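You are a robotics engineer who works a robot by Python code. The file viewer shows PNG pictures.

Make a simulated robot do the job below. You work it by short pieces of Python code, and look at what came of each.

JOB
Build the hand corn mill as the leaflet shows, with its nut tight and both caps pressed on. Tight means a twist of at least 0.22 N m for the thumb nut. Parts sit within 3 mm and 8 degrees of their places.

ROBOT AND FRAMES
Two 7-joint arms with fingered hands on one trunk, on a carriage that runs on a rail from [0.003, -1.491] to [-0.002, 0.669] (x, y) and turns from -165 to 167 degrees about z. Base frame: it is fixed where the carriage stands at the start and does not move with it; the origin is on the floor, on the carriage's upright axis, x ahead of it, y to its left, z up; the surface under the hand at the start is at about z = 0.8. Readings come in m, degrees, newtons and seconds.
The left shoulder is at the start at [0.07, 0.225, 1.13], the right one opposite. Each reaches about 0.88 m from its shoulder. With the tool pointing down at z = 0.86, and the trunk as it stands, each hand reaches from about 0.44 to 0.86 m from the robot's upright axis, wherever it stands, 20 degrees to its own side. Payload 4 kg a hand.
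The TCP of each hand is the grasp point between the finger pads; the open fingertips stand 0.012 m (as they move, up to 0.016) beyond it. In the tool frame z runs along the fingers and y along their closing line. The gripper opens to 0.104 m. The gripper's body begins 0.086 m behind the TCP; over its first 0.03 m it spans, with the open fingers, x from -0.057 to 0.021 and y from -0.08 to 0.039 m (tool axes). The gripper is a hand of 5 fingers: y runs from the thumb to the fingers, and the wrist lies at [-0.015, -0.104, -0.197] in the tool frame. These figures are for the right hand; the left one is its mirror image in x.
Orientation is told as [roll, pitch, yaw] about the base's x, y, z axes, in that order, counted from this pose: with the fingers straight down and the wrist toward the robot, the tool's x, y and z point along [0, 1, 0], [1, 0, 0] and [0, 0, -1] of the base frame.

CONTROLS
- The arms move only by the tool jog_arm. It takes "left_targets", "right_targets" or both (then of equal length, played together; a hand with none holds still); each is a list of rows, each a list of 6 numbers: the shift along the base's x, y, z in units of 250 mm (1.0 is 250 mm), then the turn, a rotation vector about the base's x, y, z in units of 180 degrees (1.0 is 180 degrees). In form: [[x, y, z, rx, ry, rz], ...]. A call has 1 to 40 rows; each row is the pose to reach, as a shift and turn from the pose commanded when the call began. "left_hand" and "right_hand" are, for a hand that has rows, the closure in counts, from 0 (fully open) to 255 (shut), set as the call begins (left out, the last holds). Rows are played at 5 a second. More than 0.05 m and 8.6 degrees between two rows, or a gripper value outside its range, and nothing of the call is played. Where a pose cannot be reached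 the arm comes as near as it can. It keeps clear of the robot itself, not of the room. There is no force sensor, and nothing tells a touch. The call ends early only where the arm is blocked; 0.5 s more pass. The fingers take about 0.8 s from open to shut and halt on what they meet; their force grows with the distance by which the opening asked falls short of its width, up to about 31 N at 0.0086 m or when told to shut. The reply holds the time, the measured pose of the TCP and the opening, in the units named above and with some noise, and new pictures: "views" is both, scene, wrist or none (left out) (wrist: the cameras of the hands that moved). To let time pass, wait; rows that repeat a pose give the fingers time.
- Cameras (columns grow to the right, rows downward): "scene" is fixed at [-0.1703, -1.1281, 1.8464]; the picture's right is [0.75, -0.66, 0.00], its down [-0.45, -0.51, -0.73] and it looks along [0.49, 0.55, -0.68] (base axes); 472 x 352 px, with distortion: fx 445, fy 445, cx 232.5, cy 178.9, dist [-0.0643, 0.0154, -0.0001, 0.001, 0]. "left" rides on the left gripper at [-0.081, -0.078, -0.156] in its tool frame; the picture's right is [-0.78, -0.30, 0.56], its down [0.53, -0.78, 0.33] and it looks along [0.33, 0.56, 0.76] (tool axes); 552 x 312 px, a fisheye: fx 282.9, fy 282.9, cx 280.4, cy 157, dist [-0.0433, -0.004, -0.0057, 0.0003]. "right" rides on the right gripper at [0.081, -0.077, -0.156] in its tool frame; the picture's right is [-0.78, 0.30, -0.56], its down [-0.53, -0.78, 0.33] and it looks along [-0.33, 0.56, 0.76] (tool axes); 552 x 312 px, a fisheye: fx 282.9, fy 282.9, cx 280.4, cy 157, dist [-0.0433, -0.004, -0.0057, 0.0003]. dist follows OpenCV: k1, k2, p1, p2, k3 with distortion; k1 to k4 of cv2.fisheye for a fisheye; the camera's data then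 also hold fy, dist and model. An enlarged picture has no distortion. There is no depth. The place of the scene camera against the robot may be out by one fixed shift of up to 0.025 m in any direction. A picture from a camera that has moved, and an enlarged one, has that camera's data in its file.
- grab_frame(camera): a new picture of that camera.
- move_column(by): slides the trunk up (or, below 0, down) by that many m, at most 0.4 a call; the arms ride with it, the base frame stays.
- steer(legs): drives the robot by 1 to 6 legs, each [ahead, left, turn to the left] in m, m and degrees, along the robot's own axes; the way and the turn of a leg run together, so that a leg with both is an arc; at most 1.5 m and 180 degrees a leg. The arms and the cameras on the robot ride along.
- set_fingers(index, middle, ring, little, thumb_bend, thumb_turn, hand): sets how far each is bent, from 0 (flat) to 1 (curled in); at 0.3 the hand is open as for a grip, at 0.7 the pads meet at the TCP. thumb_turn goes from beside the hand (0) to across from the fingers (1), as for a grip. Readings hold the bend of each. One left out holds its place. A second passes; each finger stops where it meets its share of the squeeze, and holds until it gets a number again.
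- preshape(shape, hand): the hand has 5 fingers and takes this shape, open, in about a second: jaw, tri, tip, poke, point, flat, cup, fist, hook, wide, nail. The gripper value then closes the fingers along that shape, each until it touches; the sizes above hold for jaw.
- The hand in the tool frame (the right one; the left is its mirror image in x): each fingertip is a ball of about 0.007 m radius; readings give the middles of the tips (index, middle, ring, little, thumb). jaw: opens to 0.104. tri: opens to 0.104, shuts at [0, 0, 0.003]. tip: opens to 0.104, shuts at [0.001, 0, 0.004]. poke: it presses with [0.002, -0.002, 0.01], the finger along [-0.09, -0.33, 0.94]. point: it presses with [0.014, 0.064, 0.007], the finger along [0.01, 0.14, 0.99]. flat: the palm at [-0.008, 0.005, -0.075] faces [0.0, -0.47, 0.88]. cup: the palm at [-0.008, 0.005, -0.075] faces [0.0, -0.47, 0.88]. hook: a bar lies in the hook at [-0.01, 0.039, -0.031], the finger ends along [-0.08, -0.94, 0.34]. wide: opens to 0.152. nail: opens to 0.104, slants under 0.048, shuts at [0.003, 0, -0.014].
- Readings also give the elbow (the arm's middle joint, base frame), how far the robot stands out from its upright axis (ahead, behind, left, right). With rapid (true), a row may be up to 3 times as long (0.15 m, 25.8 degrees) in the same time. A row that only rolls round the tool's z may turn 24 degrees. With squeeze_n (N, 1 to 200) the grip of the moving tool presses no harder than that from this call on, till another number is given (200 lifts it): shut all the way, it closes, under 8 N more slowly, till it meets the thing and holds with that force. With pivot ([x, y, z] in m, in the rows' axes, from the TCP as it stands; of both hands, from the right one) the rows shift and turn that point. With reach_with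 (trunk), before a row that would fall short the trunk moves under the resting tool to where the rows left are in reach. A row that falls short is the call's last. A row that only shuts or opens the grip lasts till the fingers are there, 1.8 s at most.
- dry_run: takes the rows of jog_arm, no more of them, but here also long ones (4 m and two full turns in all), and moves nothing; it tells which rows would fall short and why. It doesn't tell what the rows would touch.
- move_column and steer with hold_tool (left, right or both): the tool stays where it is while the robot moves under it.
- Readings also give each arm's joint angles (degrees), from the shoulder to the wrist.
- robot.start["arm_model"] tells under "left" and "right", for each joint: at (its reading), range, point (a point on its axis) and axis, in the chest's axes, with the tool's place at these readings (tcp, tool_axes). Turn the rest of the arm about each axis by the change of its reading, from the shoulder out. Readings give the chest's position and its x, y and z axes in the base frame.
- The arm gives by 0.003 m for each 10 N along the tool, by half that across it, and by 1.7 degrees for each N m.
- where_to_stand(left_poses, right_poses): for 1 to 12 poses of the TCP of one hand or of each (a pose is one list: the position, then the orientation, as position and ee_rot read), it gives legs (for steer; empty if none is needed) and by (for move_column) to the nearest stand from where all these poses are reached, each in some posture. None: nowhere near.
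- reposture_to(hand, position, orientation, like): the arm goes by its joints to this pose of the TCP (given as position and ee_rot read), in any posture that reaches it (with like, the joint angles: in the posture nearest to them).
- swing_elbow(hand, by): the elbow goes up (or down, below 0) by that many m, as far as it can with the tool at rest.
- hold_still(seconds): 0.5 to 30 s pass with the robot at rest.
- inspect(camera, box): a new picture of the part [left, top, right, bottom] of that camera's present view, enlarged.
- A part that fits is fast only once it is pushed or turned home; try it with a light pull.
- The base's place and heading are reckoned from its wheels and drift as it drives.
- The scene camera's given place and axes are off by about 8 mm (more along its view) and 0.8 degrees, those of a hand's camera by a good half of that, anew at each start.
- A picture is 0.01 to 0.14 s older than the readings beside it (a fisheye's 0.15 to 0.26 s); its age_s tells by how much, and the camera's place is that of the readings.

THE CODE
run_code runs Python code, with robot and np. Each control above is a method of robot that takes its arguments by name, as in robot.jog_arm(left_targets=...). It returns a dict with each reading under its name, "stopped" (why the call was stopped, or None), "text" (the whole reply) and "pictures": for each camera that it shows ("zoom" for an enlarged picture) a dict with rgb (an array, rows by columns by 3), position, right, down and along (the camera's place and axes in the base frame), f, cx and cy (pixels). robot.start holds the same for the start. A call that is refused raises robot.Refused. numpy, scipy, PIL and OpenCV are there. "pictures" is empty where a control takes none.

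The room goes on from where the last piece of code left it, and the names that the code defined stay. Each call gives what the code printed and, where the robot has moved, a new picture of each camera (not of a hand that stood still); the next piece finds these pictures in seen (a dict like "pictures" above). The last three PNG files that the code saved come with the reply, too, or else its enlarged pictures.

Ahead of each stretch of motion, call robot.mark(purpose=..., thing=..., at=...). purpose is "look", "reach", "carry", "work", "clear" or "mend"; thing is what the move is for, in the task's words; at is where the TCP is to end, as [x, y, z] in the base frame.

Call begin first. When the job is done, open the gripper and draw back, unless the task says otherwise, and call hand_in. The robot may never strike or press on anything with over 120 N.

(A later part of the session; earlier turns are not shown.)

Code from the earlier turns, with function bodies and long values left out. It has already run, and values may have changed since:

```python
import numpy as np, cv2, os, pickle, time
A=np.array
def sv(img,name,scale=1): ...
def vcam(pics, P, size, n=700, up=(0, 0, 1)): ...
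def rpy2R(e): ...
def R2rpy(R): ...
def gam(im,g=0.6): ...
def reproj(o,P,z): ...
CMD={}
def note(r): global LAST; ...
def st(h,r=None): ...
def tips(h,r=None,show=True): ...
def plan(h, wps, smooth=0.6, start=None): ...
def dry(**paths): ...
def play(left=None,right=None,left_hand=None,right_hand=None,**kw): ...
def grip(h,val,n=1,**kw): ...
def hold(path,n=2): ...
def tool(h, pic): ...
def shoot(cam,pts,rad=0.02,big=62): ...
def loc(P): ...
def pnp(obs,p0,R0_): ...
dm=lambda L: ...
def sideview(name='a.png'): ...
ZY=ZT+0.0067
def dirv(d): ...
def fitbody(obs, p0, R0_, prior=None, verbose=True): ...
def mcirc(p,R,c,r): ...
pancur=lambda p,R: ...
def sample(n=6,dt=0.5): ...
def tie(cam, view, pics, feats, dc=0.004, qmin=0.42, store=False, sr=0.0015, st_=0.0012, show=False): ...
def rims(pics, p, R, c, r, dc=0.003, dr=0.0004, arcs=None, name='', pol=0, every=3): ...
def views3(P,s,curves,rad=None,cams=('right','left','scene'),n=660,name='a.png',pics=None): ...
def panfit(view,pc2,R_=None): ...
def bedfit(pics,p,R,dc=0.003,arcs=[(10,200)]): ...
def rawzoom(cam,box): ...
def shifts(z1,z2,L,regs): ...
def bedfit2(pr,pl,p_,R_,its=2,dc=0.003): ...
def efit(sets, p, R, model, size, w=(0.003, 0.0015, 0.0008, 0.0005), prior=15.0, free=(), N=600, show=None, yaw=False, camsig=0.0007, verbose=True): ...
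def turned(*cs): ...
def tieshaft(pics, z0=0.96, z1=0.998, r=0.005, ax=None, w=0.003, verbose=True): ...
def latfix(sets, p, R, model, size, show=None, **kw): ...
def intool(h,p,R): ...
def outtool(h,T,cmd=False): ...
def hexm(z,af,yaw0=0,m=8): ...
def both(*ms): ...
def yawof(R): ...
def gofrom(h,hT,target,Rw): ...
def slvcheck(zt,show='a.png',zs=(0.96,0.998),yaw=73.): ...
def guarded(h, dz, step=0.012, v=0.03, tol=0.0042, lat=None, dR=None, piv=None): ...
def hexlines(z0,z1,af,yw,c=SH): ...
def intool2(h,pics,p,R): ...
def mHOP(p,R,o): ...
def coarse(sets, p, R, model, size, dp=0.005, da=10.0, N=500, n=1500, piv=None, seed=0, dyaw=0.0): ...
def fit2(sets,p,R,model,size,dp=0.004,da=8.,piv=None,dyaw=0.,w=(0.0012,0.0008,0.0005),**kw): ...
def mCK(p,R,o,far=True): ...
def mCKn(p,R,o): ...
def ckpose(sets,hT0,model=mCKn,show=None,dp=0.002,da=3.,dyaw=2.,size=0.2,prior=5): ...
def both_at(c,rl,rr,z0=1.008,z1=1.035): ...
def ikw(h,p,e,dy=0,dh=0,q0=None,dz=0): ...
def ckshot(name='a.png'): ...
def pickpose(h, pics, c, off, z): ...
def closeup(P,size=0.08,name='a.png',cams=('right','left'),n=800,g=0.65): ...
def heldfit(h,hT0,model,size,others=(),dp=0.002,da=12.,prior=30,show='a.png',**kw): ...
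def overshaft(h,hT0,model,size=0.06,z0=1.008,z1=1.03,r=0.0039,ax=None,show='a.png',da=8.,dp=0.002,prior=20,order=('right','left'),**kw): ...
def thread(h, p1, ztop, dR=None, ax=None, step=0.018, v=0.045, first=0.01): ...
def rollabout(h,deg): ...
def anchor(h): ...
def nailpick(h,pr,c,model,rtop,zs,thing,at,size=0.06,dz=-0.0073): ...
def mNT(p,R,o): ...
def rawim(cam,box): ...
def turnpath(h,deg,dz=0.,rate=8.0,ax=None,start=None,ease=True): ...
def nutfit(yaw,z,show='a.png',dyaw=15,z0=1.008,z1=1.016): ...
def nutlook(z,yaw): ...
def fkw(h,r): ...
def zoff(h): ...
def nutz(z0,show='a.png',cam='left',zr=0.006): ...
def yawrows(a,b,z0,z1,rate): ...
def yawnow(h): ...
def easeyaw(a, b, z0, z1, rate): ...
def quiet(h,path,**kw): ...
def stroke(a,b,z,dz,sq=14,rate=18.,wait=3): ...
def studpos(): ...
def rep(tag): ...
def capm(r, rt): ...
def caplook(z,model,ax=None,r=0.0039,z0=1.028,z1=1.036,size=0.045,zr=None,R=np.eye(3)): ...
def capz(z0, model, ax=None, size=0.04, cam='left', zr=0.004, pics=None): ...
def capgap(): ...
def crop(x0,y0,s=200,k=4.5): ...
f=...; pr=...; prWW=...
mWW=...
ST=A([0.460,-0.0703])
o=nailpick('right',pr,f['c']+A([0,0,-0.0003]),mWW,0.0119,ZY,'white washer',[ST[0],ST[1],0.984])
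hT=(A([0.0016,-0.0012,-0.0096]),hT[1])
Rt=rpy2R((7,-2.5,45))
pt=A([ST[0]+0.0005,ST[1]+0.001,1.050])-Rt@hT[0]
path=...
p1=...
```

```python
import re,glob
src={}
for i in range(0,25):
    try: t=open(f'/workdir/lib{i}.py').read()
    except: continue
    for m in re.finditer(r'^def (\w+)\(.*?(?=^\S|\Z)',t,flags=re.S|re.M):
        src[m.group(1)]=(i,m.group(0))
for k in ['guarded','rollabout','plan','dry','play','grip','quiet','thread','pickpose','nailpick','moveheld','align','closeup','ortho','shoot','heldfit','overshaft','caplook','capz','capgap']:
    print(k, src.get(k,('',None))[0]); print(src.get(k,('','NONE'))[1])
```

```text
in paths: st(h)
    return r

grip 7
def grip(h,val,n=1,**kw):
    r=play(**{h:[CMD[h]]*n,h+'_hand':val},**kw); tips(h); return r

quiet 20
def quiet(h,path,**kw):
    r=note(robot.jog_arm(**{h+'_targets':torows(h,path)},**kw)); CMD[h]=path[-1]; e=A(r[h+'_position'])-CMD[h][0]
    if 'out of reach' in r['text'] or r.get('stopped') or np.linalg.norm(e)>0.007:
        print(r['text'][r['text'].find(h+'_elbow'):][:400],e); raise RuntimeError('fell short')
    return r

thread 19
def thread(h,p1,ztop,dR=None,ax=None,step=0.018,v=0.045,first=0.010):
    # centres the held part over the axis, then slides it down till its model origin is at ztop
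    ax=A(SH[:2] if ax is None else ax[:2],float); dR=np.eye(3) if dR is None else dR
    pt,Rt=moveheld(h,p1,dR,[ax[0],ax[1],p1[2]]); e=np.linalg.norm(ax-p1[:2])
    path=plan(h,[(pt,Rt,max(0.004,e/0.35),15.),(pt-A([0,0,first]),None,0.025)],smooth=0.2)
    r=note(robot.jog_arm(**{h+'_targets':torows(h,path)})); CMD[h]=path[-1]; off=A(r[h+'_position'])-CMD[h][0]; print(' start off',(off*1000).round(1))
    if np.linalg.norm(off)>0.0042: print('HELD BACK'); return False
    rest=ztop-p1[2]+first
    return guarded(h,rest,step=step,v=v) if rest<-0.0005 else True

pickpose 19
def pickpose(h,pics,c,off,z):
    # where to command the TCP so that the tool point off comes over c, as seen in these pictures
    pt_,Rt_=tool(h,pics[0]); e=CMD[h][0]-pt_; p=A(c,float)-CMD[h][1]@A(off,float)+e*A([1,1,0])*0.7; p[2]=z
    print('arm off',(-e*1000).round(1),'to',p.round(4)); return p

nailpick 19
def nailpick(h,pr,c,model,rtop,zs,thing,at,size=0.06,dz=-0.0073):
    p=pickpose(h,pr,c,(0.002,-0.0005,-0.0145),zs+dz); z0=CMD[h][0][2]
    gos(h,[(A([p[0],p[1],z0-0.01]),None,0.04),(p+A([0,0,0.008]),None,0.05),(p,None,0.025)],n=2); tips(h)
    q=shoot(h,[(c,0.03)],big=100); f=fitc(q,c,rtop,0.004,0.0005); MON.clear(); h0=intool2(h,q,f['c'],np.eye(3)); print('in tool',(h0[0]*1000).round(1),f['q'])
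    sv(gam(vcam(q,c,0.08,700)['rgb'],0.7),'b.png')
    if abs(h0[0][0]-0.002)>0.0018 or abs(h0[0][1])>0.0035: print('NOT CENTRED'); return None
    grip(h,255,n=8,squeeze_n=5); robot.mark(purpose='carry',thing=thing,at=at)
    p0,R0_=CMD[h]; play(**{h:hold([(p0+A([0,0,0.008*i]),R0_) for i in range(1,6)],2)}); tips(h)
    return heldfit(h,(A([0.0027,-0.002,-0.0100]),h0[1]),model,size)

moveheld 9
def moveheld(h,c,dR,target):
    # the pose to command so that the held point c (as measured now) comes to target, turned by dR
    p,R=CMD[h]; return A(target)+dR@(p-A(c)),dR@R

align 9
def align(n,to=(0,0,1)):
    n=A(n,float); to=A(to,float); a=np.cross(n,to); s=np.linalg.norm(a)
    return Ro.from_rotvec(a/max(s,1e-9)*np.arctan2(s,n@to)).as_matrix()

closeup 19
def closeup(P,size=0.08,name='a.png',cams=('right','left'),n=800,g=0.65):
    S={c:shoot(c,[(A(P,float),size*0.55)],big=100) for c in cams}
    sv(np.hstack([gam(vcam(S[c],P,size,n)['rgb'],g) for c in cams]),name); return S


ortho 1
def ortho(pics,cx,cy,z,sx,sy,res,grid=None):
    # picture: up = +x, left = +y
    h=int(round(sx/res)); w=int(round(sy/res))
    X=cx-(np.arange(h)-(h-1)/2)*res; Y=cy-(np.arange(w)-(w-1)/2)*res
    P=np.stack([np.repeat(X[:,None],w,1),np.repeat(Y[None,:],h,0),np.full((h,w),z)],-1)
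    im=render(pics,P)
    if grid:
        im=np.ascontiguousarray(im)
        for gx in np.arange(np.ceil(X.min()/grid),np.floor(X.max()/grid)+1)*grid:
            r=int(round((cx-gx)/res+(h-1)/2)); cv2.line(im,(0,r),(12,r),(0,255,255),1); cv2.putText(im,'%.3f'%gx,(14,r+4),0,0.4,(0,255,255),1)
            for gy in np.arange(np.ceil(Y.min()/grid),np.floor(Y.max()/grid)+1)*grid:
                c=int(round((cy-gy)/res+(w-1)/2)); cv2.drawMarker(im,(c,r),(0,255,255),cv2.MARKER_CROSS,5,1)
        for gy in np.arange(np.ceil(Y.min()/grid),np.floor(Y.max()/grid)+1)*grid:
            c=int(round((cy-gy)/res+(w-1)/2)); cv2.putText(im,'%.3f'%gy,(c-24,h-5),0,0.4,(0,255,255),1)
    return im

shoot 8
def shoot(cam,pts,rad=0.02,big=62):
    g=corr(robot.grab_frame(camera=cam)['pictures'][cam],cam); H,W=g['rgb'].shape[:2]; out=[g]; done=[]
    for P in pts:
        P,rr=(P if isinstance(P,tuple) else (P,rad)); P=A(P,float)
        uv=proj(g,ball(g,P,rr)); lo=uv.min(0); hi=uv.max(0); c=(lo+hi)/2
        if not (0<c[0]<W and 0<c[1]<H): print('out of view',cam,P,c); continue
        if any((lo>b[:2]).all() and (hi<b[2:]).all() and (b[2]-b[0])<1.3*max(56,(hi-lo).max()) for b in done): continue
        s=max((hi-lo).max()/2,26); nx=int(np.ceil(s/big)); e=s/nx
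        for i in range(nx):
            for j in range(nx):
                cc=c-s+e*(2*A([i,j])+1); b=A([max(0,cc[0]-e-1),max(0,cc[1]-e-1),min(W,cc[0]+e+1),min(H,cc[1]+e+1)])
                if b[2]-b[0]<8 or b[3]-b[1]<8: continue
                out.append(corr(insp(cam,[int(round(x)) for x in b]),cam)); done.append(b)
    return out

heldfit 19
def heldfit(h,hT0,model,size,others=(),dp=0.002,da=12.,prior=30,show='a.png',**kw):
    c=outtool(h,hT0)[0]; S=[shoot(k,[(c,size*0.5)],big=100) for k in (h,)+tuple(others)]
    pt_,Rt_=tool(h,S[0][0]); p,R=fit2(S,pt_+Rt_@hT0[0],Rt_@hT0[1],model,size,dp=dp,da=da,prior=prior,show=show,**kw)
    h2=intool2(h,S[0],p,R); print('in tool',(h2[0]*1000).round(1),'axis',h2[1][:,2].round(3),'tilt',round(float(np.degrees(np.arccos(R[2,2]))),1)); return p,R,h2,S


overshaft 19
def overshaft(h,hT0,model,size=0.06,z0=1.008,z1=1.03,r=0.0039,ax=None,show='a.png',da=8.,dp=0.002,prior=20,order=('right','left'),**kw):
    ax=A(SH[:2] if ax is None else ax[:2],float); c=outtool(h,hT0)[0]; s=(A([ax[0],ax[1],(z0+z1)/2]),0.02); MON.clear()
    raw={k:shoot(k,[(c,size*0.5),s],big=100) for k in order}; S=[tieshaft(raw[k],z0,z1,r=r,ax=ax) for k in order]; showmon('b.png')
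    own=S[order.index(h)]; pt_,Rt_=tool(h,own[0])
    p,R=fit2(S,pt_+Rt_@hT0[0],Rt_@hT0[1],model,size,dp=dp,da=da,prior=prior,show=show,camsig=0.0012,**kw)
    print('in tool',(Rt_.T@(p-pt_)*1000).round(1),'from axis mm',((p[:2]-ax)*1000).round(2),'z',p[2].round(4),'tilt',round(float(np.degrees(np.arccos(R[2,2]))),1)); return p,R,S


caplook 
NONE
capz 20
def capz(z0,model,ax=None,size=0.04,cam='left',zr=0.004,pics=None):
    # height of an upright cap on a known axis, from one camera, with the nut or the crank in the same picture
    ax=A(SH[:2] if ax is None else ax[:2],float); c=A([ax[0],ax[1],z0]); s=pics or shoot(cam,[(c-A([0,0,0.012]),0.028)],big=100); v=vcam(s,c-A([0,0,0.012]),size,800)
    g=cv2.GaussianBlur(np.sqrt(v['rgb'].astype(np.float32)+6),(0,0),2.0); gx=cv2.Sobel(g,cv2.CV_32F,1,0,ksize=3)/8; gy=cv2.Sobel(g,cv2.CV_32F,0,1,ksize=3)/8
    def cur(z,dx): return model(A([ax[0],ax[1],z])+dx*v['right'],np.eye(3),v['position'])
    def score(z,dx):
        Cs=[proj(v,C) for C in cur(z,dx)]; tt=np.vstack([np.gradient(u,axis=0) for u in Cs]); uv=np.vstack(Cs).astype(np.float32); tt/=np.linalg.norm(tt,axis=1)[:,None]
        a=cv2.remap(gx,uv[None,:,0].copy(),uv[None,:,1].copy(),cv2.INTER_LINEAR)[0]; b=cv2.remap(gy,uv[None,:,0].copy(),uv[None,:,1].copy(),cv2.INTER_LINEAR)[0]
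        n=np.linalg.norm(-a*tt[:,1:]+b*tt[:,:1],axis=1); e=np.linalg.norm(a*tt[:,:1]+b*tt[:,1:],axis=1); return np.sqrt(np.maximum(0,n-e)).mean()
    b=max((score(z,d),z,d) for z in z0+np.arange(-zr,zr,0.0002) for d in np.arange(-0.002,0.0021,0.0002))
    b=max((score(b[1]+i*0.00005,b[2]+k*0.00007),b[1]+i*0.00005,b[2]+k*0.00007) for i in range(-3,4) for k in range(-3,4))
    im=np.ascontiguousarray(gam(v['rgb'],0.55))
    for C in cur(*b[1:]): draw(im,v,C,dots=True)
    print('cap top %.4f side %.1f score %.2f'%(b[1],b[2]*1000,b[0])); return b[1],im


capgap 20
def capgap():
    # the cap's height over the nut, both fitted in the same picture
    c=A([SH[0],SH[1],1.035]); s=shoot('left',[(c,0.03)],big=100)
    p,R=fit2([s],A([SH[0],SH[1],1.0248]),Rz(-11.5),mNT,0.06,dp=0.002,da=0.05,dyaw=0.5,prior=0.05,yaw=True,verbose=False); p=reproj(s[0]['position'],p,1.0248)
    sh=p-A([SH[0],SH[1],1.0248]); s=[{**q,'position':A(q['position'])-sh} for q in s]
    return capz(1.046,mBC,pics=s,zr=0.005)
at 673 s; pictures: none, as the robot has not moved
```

```python
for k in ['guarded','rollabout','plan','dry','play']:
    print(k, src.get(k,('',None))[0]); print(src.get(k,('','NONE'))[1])
st('right'); tips('right'); print(CMD['right'][0], R2rpy(CMD['right'][1]), zoff('right'))
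S=closeup([ST[0],ST[1],1.03],0.12)
```

```text
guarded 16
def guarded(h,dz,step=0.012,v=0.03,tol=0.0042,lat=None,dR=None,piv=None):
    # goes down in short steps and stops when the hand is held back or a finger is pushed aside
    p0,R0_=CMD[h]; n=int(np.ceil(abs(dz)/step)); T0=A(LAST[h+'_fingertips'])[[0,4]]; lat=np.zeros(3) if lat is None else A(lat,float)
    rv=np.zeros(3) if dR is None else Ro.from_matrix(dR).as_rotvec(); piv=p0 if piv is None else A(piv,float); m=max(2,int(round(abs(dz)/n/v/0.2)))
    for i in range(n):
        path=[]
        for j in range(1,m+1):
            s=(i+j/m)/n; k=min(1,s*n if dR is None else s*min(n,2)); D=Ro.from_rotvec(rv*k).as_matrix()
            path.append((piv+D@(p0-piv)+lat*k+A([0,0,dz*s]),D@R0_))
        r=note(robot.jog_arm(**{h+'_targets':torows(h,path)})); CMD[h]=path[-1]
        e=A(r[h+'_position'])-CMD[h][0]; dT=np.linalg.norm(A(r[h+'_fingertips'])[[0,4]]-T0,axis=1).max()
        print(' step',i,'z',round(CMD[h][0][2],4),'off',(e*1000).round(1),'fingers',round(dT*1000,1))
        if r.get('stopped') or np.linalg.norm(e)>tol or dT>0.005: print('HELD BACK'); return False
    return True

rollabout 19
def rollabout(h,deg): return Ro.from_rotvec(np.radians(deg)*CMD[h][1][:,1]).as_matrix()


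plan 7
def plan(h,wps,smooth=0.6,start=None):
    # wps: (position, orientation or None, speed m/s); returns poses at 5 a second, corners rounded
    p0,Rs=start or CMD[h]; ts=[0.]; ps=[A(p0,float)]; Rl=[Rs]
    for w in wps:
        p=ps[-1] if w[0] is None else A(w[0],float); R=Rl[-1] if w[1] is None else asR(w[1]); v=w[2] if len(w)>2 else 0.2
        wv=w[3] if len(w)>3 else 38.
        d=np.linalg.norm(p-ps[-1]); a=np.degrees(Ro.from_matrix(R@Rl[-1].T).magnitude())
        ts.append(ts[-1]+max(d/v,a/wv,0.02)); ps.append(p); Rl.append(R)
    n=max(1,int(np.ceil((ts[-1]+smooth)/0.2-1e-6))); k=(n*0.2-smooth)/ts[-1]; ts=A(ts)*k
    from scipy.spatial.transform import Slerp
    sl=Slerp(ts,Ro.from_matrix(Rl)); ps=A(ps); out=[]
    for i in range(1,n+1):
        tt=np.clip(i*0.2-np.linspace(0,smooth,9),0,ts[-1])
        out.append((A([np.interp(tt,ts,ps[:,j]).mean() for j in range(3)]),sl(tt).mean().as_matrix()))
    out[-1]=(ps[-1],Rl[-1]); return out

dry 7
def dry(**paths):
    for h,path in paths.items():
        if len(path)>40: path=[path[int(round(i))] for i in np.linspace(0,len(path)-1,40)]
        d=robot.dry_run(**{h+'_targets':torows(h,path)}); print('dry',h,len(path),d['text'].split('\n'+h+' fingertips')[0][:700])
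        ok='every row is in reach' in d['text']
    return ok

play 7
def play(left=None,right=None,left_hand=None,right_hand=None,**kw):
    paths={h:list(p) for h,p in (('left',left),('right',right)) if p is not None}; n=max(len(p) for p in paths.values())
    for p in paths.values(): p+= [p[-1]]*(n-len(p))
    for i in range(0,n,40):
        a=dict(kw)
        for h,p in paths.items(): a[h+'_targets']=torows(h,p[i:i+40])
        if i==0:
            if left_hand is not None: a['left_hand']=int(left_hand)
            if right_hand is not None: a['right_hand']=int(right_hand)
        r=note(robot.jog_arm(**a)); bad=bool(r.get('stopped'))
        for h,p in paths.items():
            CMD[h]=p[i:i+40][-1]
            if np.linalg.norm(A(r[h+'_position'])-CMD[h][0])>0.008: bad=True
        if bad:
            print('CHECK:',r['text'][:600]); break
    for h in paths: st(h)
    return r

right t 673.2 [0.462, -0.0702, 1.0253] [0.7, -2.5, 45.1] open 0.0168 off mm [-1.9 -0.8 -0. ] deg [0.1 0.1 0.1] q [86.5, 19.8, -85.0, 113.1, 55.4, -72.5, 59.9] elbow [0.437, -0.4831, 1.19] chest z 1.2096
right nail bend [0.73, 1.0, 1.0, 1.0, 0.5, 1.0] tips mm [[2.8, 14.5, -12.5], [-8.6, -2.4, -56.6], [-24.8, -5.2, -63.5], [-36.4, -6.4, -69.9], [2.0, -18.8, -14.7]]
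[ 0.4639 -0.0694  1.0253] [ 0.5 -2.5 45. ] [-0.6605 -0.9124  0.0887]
at 673 s; pictures: a.png
```

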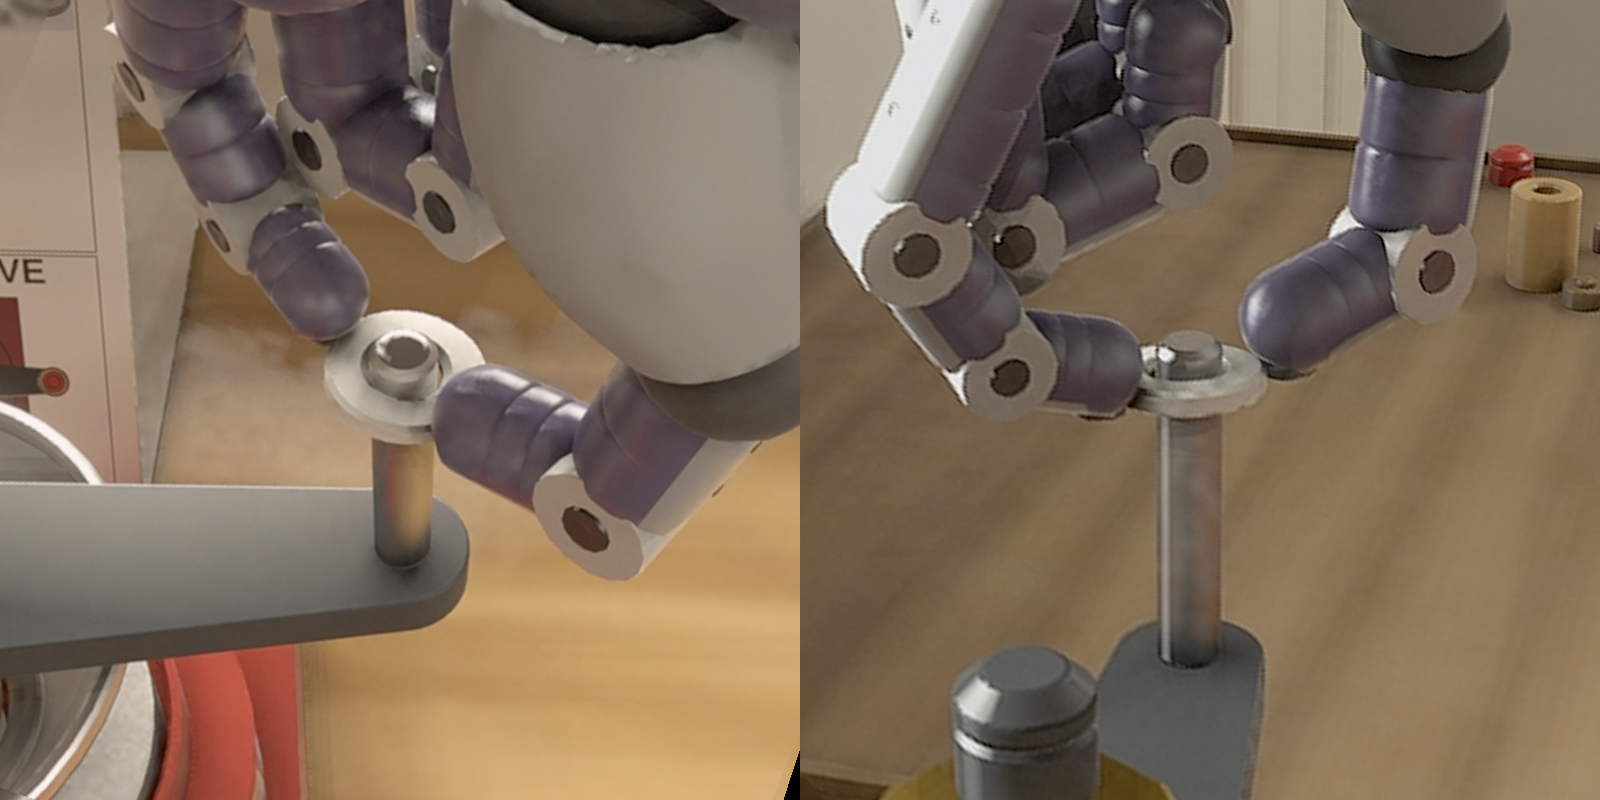

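```python
wc=A([ST[0],ST[1],1.032])
robot.mark(purpose='carry',thing='white washer',at=[float(ST[0])+0.003,float(ST[1]),0.985])
ok=guarded('right',-0.028,step=0.014,v=0.035,dR=rollabout('right',10),piv=wc)
st('right'); tips('right'); print(zoff('right'))
S=closeup([ST[0],ST[1],1.015],0.12)
```

```text
step 0 z 1.0111 off [-0.7 -1.9  0.9] fingers 1.8
 step 1 z 0.9971 off [-0.9 -1.3  0.1] fingers 1.8
right t 674.9 [0.4622, -0.0698, 0.9972] [10.5, -2.7, 45.0] open 0.0169 off mm [-0.9 -1.3  0.1] deg [ 0.1 -0.1 -0. ] q [81.0, 24.2, -84.6, 112.6, 56.3, -63.0, 59.4] elbow [0.4298, -0.5072, 1.1586] chest z 1.2066
right nail bend [0.72, 1.0, 1.0, 1.0, 0.5, 1.0] tips mm [[3.0, 16.2, -13.2], [-8.6, -2.4, -56.6], [-24.8, -5.2, -63.5], [-36.4, -6.4, -69.9], [2.0, -17.5, -15.5]]
[-0.7604 -2.1989 -0.2044]
at 675 s; pictures: scene, right, a.png
```

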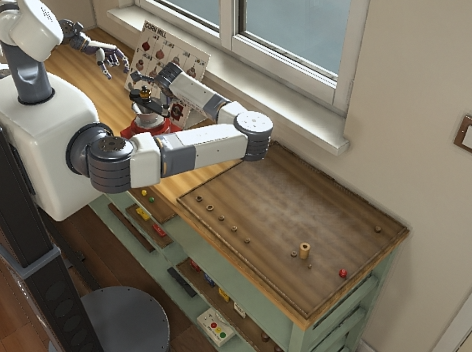

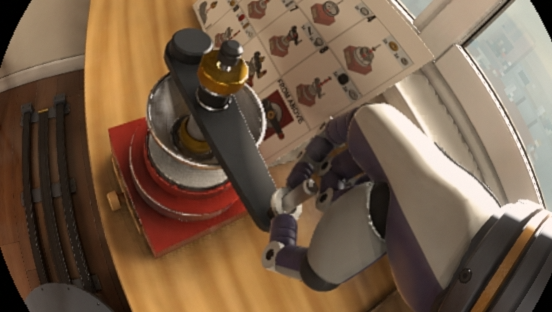

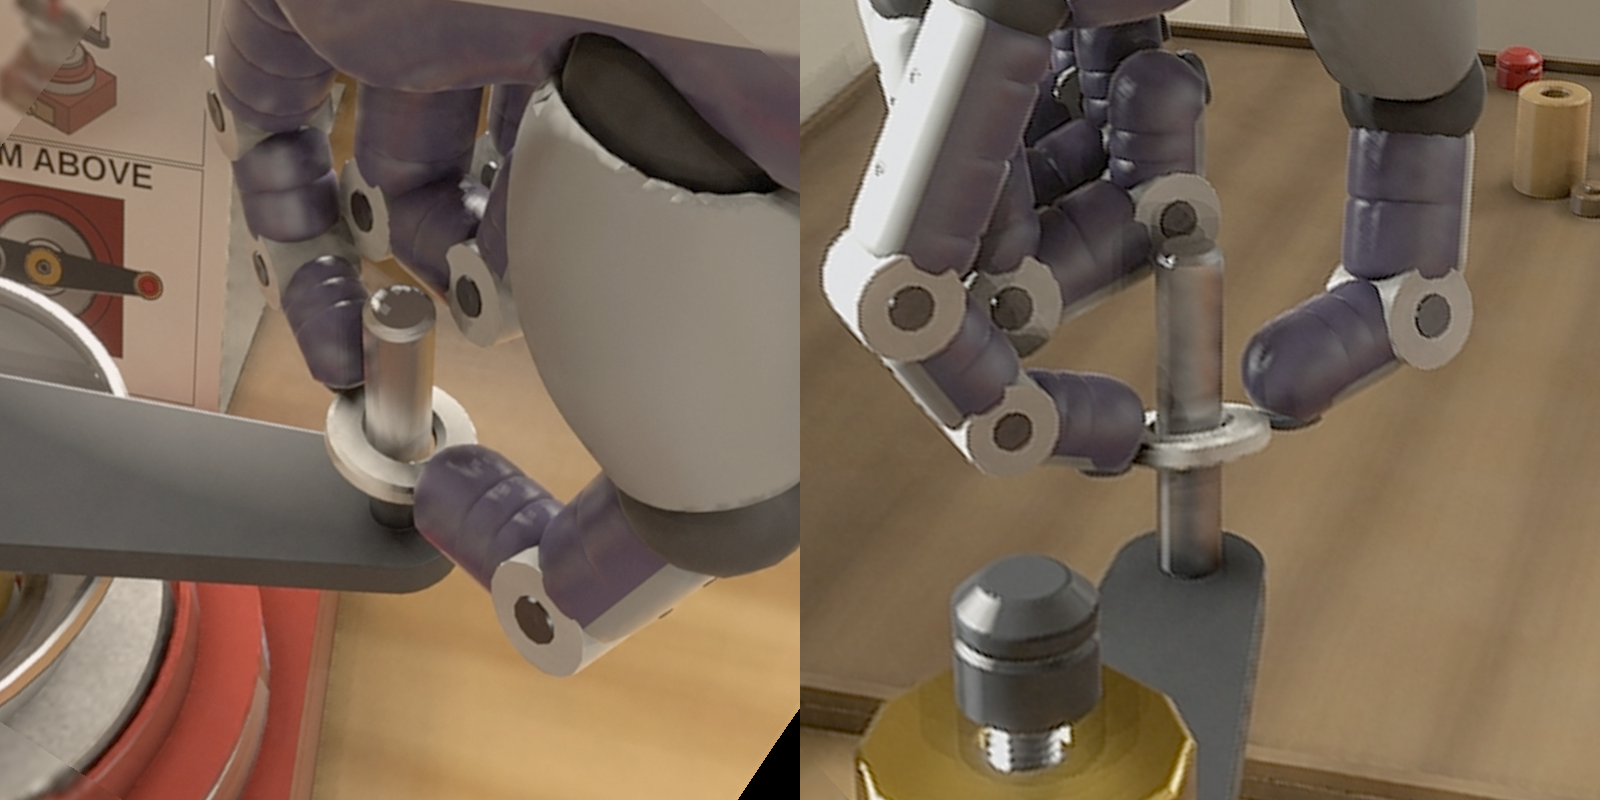

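```python
ok=guarded('right',-0.0125,step=0.0125,v=0.03)
print(zoff('right'))
if ok:
    robot.mark(purpose='clear',thing='white washer',at=[float(x) for x in CMD['right'][0]])
    grip('right',165,n=4,squeeze_n=200)
S=closeup([ST[0],ST[1],1.01],0.12)
```

```text
step 0 z 0.9846 off [-0.4 -0.7  0.3] fingers 0.0
[-0.5777 -1.7665  0.0079]
right t 677.5 [0.4627, -0.0693, 0.9852] [10.6, -2.7, 45.0] open 0.0365 off mm [-0.4 -0.8  0.6] deg [ 0.2 -0.1  0. ] q [79.7, 24.1, -85.2, 112.3, 54.8, -62.3, 59.4] elbow [0.4296, -0.5055, 1.1522] chest z 1.2066
right nail bend [0.66, 0.93, 0.95, 0.97, 0.46, 1.0] tips mm [[1.9, 25.9, -14.1], [-8.9, -3.2, -46.9], [-25.4, -6.4, -55.7], [-37.5, -7.0, -63.2], [0.9, -25.7, -15.0]]
at 678 s; pictures: scene, right, a.png
```

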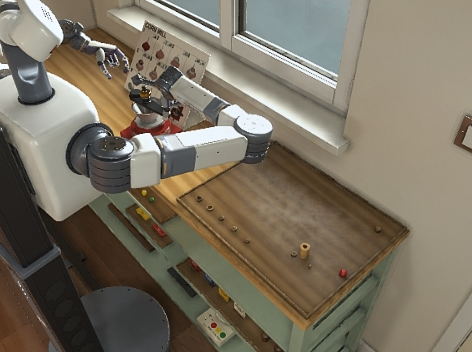

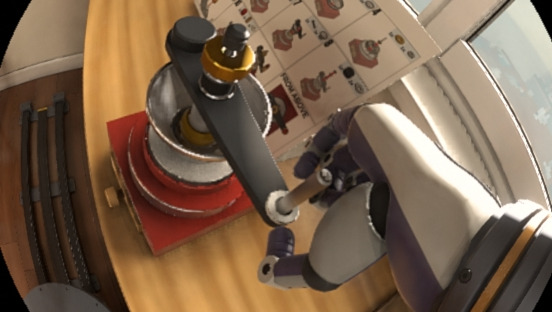

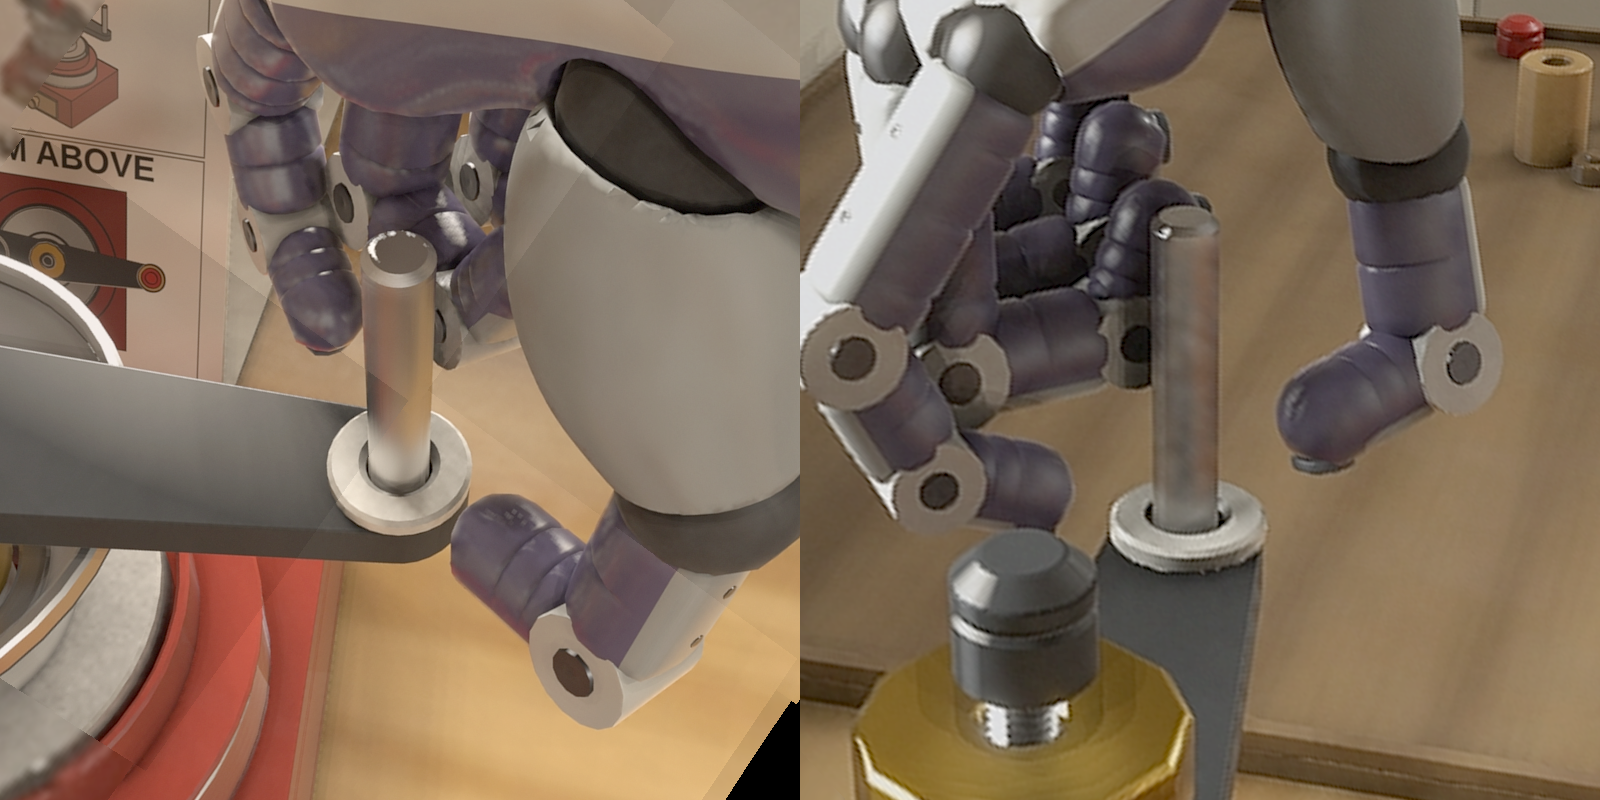

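```python
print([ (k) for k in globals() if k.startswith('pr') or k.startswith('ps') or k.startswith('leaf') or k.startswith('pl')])
pt_,Rt_=tool('right',prWW[0]); print(pt_,R2rpy(Rt_))
for k in ['turned','fit2','fitc','tieshaft','efit','intool2','outtool','reproj']:
    print(src.get(k,('','NONE'))[1])
t=''.join(open(f).read() for f in sorted(glob.glob('/workdir/lib*.py')))
for m in re.finditer(r'^m(WW|RC|BC|SP|SL|CO)\w*=.*$',t,flags=re.M): print(m.group(0))
import os; print(sorted(os.listdir('/workdir'))[:200])
```

```text
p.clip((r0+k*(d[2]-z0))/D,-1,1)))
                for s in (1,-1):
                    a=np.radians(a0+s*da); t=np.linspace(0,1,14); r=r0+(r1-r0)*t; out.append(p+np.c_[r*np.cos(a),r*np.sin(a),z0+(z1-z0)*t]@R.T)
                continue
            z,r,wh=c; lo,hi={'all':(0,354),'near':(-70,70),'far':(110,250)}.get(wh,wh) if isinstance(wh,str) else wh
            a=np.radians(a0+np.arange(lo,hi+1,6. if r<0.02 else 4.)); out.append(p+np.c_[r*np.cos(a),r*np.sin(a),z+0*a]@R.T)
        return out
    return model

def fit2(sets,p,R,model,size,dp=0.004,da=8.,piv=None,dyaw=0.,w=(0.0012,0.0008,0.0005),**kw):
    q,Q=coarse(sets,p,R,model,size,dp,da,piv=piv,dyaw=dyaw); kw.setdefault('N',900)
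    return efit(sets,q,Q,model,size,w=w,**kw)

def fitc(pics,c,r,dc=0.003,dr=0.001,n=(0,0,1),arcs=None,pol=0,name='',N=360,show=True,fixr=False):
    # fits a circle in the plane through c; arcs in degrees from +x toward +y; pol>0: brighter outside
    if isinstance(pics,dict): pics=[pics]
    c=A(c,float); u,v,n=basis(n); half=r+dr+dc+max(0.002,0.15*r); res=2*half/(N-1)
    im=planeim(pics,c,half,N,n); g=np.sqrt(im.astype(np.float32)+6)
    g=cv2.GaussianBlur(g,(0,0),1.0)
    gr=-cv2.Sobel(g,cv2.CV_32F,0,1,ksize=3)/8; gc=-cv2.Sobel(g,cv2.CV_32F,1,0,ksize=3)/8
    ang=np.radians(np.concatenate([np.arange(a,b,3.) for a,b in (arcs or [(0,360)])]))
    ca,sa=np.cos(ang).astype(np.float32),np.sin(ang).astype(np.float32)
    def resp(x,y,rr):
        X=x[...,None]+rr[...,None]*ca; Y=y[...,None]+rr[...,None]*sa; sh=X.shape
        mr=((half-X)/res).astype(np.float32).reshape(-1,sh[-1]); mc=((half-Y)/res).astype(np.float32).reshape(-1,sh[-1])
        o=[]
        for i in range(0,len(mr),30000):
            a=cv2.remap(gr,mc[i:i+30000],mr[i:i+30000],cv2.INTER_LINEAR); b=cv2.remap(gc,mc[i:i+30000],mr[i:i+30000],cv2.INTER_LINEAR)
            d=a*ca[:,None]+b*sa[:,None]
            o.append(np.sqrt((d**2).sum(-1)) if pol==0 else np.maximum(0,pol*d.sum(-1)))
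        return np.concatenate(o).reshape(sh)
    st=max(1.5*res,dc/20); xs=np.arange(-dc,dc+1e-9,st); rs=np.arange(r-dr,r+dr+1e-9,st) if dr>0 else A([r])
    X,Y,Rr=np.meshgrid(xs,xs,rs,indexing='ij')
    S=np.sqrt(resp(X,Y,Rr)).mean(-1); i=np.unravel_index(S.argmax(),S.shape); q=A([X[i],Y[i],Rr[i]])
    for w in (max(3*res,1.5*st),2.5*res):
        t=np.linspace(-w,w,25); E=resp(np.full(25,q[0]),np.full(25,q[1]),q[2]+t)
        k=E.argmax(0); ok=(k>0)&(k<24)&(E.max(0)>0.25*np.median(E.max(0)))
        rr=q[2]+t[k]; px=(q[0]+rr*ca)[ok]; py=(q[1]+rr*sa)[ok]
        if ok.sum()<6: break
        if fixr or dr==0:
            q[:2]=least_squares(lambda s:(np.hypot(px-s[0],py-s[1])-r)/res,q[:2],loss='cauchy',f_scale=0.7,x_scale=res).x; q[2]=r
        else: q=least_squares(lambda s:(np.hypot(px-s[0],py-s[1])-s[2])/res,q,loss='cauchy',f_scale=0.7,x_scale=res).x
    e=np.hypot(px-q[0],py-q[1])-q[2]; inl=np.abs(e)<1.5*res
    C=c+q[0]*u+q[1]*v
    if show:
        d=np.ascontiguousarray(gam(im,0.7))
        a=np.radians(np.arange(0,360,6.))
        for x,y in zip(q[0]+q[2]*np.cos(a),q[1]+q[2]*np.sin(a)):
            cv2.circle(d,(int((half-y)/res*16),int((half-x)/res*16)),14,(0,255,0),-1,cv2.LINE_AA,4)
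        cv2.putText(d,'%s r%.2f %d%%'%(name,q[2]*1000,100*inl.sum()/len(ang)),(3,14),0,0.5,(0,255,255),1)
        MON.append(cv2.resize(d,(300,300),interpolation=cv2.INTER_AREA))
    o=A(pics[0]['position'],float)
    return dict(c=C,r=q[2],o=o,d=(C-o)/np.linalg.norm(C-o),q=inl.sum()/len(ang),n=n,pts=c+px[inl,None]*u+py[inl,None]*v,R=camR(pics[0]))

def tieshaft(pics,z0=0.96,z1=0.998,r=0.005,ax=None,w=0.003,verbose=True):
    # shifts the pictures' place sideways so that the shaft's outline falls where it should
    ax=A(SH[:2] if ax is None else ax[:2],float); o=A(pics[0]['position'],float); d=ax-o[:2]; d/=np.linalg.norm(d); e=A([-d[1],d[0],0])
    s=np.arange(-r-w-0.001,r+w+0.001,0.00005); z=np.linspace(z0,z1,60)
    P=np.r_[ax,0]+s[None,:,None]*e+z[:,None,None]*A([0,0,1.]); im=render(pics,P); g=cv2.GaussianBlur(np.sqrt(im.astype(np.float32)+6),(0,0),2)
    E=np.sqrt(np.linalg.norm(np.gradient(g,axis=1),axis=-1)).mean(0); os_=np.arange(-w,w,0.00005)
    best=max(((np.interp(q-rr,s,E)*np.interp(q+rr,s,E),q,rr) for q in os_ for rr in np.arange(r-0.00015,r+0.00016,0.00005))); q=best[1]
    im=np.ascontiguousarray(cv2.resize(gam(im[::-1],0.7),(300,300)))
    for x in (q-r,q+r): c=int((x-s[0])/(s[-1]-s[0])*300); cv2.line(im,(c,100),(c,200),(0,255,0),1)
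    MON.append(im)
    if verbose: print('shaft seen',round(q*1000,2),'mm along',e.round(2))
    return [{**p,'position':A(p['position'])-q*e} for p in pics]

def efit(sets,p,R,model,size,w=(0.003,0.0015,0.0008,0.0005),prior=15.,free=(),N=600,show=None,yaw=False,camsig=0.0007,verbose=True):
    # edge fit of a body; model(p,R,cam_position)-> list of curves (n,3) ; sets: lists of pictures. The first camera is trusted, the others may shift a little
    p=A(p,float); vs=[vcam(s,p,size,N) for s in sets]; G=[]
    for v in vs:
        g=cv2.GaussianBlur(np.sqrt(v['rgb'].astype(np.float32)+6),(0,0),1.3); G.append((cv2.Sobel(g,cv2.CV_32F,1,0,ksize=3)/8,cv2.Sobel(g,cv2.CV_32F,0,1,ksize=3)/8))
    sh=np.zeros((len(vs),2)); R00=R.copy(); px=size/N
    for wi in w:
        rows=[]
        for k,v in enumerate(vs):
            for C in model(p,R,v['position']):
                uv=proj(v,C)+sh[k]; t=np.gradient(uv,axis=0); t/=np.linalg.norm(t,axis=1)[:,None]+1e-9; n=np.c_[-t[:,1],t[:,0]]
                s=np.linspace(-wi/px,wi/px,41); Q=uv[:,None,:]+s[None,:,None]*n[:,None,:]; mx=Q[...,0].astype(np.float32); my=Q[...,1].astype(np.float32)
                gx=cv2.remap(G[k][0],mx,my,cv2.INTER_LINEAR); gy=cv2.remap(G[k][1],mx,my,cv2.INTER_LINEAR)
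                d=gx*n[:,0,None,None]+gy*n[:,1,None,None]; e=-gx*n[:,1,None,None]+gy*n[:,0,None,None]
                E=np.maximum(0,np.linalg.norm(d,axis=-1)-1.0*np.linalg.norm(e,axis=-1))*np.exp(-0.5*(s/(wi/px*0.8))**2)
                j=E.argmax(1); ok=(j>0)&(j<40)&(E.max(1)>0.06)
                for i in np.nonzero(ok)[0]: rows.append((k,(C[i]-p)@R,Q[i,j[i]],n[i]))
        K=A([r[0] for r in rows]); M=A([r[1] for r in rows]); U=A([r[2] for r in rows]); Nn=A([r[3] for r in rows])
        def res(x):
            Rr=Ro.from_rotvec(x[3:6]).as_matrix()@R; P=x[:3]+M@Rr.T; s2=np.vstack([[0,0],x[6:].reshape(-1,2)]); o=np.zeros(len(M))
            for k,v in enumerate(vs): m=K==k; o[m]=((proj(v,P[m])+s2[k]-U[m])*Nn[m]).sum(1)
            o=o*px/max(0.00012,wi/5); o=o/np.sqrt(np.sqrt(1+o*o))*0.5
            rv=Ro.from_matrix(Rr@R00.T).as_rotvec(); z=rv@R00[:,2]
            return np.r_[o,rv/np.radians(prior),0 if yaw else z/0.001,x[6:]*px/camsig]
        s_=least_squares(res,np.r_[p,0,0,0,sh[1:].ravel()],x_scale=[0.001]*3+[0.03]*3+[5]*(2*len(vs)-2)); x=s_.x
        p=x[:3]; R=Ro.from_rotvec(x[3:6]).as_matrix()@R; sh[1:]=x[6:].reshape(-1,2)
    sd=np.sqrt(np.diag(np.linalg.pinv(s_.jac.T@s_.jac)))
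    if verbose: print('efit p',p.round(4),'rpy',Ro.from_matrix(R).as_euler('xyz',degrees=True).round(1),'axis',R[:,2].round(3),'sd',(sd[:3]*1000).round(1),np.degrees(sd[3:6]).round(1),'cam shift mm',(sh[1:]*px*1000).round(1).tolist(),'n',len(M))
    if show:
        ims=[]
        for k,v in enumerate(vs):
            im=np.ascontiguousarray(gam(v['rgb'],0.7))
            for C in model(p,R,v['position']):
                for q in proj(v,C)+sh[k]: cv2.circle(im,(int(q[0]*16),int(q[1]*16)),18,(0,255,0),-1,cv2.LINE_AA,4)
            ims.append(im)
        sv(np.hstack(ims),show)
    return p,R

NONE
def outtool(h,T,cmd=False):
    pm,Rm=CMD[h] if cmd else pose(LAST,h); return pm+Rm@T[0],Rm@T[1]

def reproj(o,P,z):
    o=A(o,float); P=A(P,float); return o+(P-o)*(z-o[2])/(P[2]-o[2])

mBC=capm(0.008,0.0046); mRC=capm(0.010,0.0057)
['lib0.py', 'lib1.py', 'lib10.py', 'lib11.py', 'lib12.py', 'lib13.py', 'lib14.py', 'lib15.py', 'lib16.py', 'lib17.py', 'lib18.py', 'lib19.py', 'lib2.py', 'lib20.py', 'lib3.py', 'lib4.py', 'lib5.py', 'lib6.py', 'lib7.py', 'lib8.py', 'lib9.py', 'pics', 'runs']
at 678 s; pictures: none, as the robot has not moved
```

```python
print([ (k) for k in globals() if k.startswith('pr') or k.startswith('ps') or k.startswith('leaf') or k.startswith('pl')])
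pt_,Rt_=tool('right',prWW[0]); print(pt_,R2rpy(Rt_))
print(src['turned'][1][:1200]); print(src['capm'][1]); print(src['coarse'][1]); print(src['vcam'][1])
print(sorted(os.listdir('/workdir/pics'))[:30], len(os.listdir('/workdir/pics')))
GP=A([0.483,-0.679,0.83])
sL=shoot('left',[(GP,0.035),(A([0.512,-0.797,0.816]),0.02)],big=100)
sS=shoot('scene',[(GP,0.035),(A([0.512,-0.797,0.816]),0.02)],big=100)
sv(np.hstack([gam(vcam(s,GP,0.09,600)['rgb'],0.7) for s in (prWW,sL,sS)]),'a.png')
```

```text
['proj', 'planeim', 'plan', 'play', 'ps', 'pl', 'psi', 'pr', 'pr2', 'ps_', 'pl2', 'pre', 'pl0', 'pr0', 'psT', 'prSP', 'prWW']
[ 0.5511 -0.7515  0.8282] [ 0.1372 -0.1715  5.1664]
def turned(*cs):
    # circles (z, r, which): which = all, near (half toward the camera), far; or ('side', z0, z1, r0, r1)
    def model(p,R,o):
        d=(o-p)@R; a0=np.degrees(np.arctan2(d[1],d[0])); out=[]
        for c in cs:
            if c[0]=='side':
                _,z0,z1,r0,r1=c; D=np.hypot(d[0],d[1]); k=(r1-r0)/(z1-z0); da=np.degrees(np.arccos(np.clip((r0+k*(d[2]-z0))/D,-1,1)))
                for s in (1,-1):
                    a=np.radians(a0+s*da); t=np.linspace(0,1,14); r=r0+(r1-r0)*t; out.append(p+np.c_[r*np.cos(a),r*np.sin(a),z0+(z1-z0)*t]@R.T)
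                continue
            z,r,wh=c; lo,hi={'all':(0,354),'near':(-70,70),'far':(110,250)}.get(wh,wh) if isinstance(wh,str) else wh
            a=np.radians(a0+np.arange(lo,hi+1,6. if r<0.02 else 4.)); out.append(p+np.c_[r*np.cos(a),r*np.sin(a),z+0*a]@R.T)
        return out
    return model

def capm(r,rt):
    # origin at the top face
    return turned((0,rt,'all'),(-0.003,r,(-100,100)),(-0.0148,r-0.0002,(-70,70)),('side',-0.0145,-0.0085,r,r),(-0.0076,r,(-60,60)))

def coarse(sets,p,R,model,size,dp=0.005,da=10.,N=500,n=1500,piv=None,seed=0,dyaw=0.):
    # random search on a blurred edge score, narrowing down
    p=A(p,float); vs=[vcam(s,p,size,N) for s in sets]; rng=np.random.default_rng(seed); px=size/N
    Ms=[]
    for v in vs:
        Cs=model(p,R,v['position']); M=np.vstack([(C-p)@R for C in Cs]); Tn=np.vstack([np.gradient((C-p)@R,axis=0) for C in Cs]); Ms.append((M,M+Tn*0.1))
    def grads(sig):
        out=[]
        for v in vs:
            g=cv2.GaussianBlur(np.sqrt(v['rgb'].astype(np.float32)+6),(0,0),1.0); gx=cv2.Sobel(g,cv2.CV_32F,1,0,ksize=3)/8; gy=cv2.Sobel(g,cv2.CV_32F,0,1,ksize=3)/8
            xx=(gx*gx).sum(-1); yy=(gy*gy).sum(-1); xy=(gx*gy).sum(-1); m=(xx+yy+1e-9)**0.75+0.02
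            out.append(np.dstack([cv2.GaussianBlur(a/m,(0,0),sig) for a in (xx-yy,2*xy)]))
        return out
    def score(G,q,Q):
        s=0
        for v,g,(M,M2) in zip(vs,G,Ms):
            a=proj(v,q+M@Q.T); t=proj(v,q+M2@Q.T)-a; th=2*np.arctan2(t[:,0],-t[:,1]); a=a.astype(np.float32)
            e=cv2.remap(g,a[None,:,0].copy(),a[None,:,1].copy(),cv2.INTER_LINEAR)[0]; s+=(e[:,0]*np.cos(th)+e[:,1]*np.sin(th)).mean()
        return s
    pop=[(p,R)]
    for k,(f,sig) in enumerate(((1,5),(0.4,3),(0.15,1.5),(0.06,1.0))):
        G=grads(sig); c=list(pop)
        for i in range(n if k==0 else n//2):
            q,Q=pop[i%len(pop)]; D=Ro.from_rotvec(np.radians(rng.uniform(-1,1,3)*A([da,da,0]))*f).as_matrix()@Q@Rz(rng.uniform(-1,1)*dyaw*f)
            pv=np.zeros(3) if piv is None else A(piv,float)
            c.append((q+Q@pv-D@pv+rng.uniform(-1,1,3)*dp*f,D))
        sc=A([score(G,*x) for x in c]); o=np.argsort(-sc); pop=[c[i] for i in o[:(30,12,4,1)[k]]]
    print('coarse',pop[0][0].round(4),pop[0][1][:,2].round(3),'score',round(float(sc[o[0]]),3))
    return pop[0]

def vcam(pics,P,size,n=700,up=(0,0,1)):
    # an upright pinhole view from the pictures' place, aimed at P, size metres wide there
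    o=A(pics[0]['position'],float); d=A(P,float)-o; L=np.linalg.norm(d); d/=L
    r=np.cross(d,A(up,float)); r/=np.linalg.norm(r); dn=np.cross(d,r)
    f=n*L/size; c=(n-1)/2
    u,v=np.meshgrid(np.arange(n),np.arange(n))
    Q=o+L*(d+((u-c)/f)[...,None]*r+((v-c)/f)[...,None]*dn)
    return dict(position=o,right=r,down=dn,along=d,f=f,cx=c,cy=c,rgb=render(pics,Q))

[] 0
at 678 s; pictures: a.png
```

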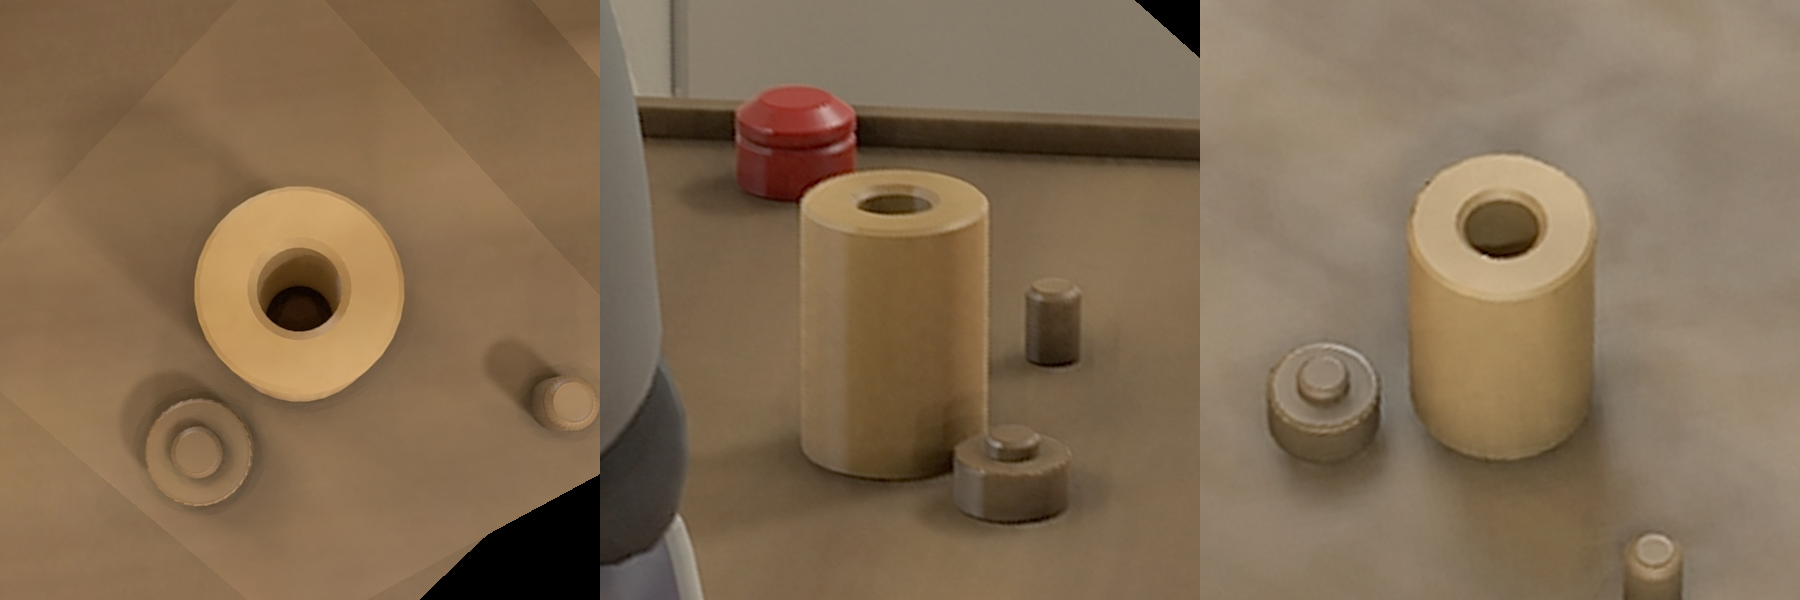

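```python
def grm(H=0.039,r=0.014,rb=0.0057):
    return turned((-0.0009,r,(60,300)),(0,r-0.0009,(-70,70)),(-0.0009,rb,(110,250)),(0,rb+0.001,(-70,70)),('side',-H+0.002,-0.002,r,r),(-H+0.0009,r,(-70,70)))
mGR=grm()
p,R=fit2([prWW,sL,sS],A([0.483,-0.679,0.8475]),np.eye(3),mGR,0.075,dp=0.004,da=0.5,prior=0.5,show='a.png',camsig=0.003)
GPt=p.copy()
p0,R0_=CMD['right']
wps=[(p0+A([0,0,0.062]),None,0.12),(A([0.475,-0.085,1.072]),(0,-1,40),0.15),(A([0.51,-0.19,1.06]),(0,0,30),0.22),(A([0.51,-0.45,0.96]),(0,0,15),0.25),(A([0.486,-0.655,0.905]),(0,0,8),0.22),(A([0.483,-0.677,0.885]),(0,0,8),0.1)]
path=hold(plan('right',wps),2); print(len(path)); dry(right=path)
```

```text
coarse [ 0.4838 -0.6785  0.8464] [0.004 0.009 1.   ] score 1.463
efit p [ 0.4823 -0.6788  0.8481] rpy [-0.3  0.2 -0. ] axis [0.003 0.005 1.   ] sd [0.  0.  0.3] [0.1 0.1 0.1] cam shift mm [[-1.5, 1.9], [0.8, -0.2]] n 448
24
dry right 24 every row is in reach
at 678 s; pictures: scene
```

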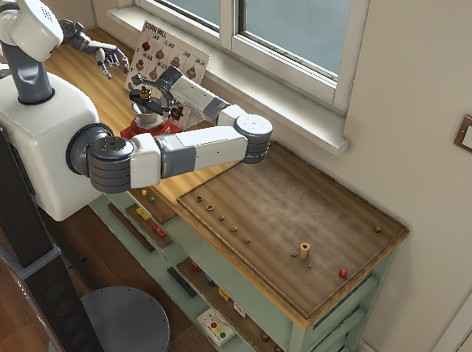

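```python
robot.mark(purpose='reach',thing='wooden grip',at=[0.483,-0.679,0.838])
r=play(right=path)
r=note(robot.preshape(shape='tri',hand='right')); tips('right')
prGR=shoot('right',[(GPt-A([0,0,0.015]),0.04),(A([0.512,-0.797,0.816]),0.025)],big=100)
sL=shoot('left',[(GP,0.035),(A([0.512,-0.797,0.816]),0.02)],big=100)
p,R=fit2([prGR,sL],GPt,np.eye(3),mGR,0.075,dp=0.004,da=0.5,prior=0.5,show='a.png',camsig=0.003)
print(reproj(prGR[0]['position'],p,0.8476), zoff('right'))
```

```text
right t 682.6 [0.482, -0.6791, 0.8851] [0.0, -0.2, 7.9] open 0.0365 off mm [-1.  -2.1  0.1] deg [ 0.  -0.2 -0.1] q [64.1, 102.0, -90.7, 109.5, 75.2, -27.1, 16.3] elbow [0.1004, -0.7688, 1.2224] chest z 1.2021
right tri bend [0.32, 0.34, 0.95, 0.96, 0.32, 0.96] tips mm [[7.1, 56.2, 4.0], [-10.0, 53.9, 4.4], [-25.3, -6.7, -55.2], [-36.6, -7.7, -62.0], [2.5, -58.6, 1.5]]
coarse [ 0.4842 -0.6808  0.8452] [ 0.007 -0.004  1.   ] score 1.215
efit p [ 0.4827 -0.6797  0.8482] rpy [0.3 0.3 0. ] axis [ 0.005 -0.006  1.   ] sd [0.2 0.1 0.4] [0.1 0.1 0.1] cam shift mm [[-1.2, 2.4]] n 273
[ 0.483  -0.68    0.8476] [-0.2088 -1.8656 -0.0821]
at 683 s; pictures: scene, right, a.png
```

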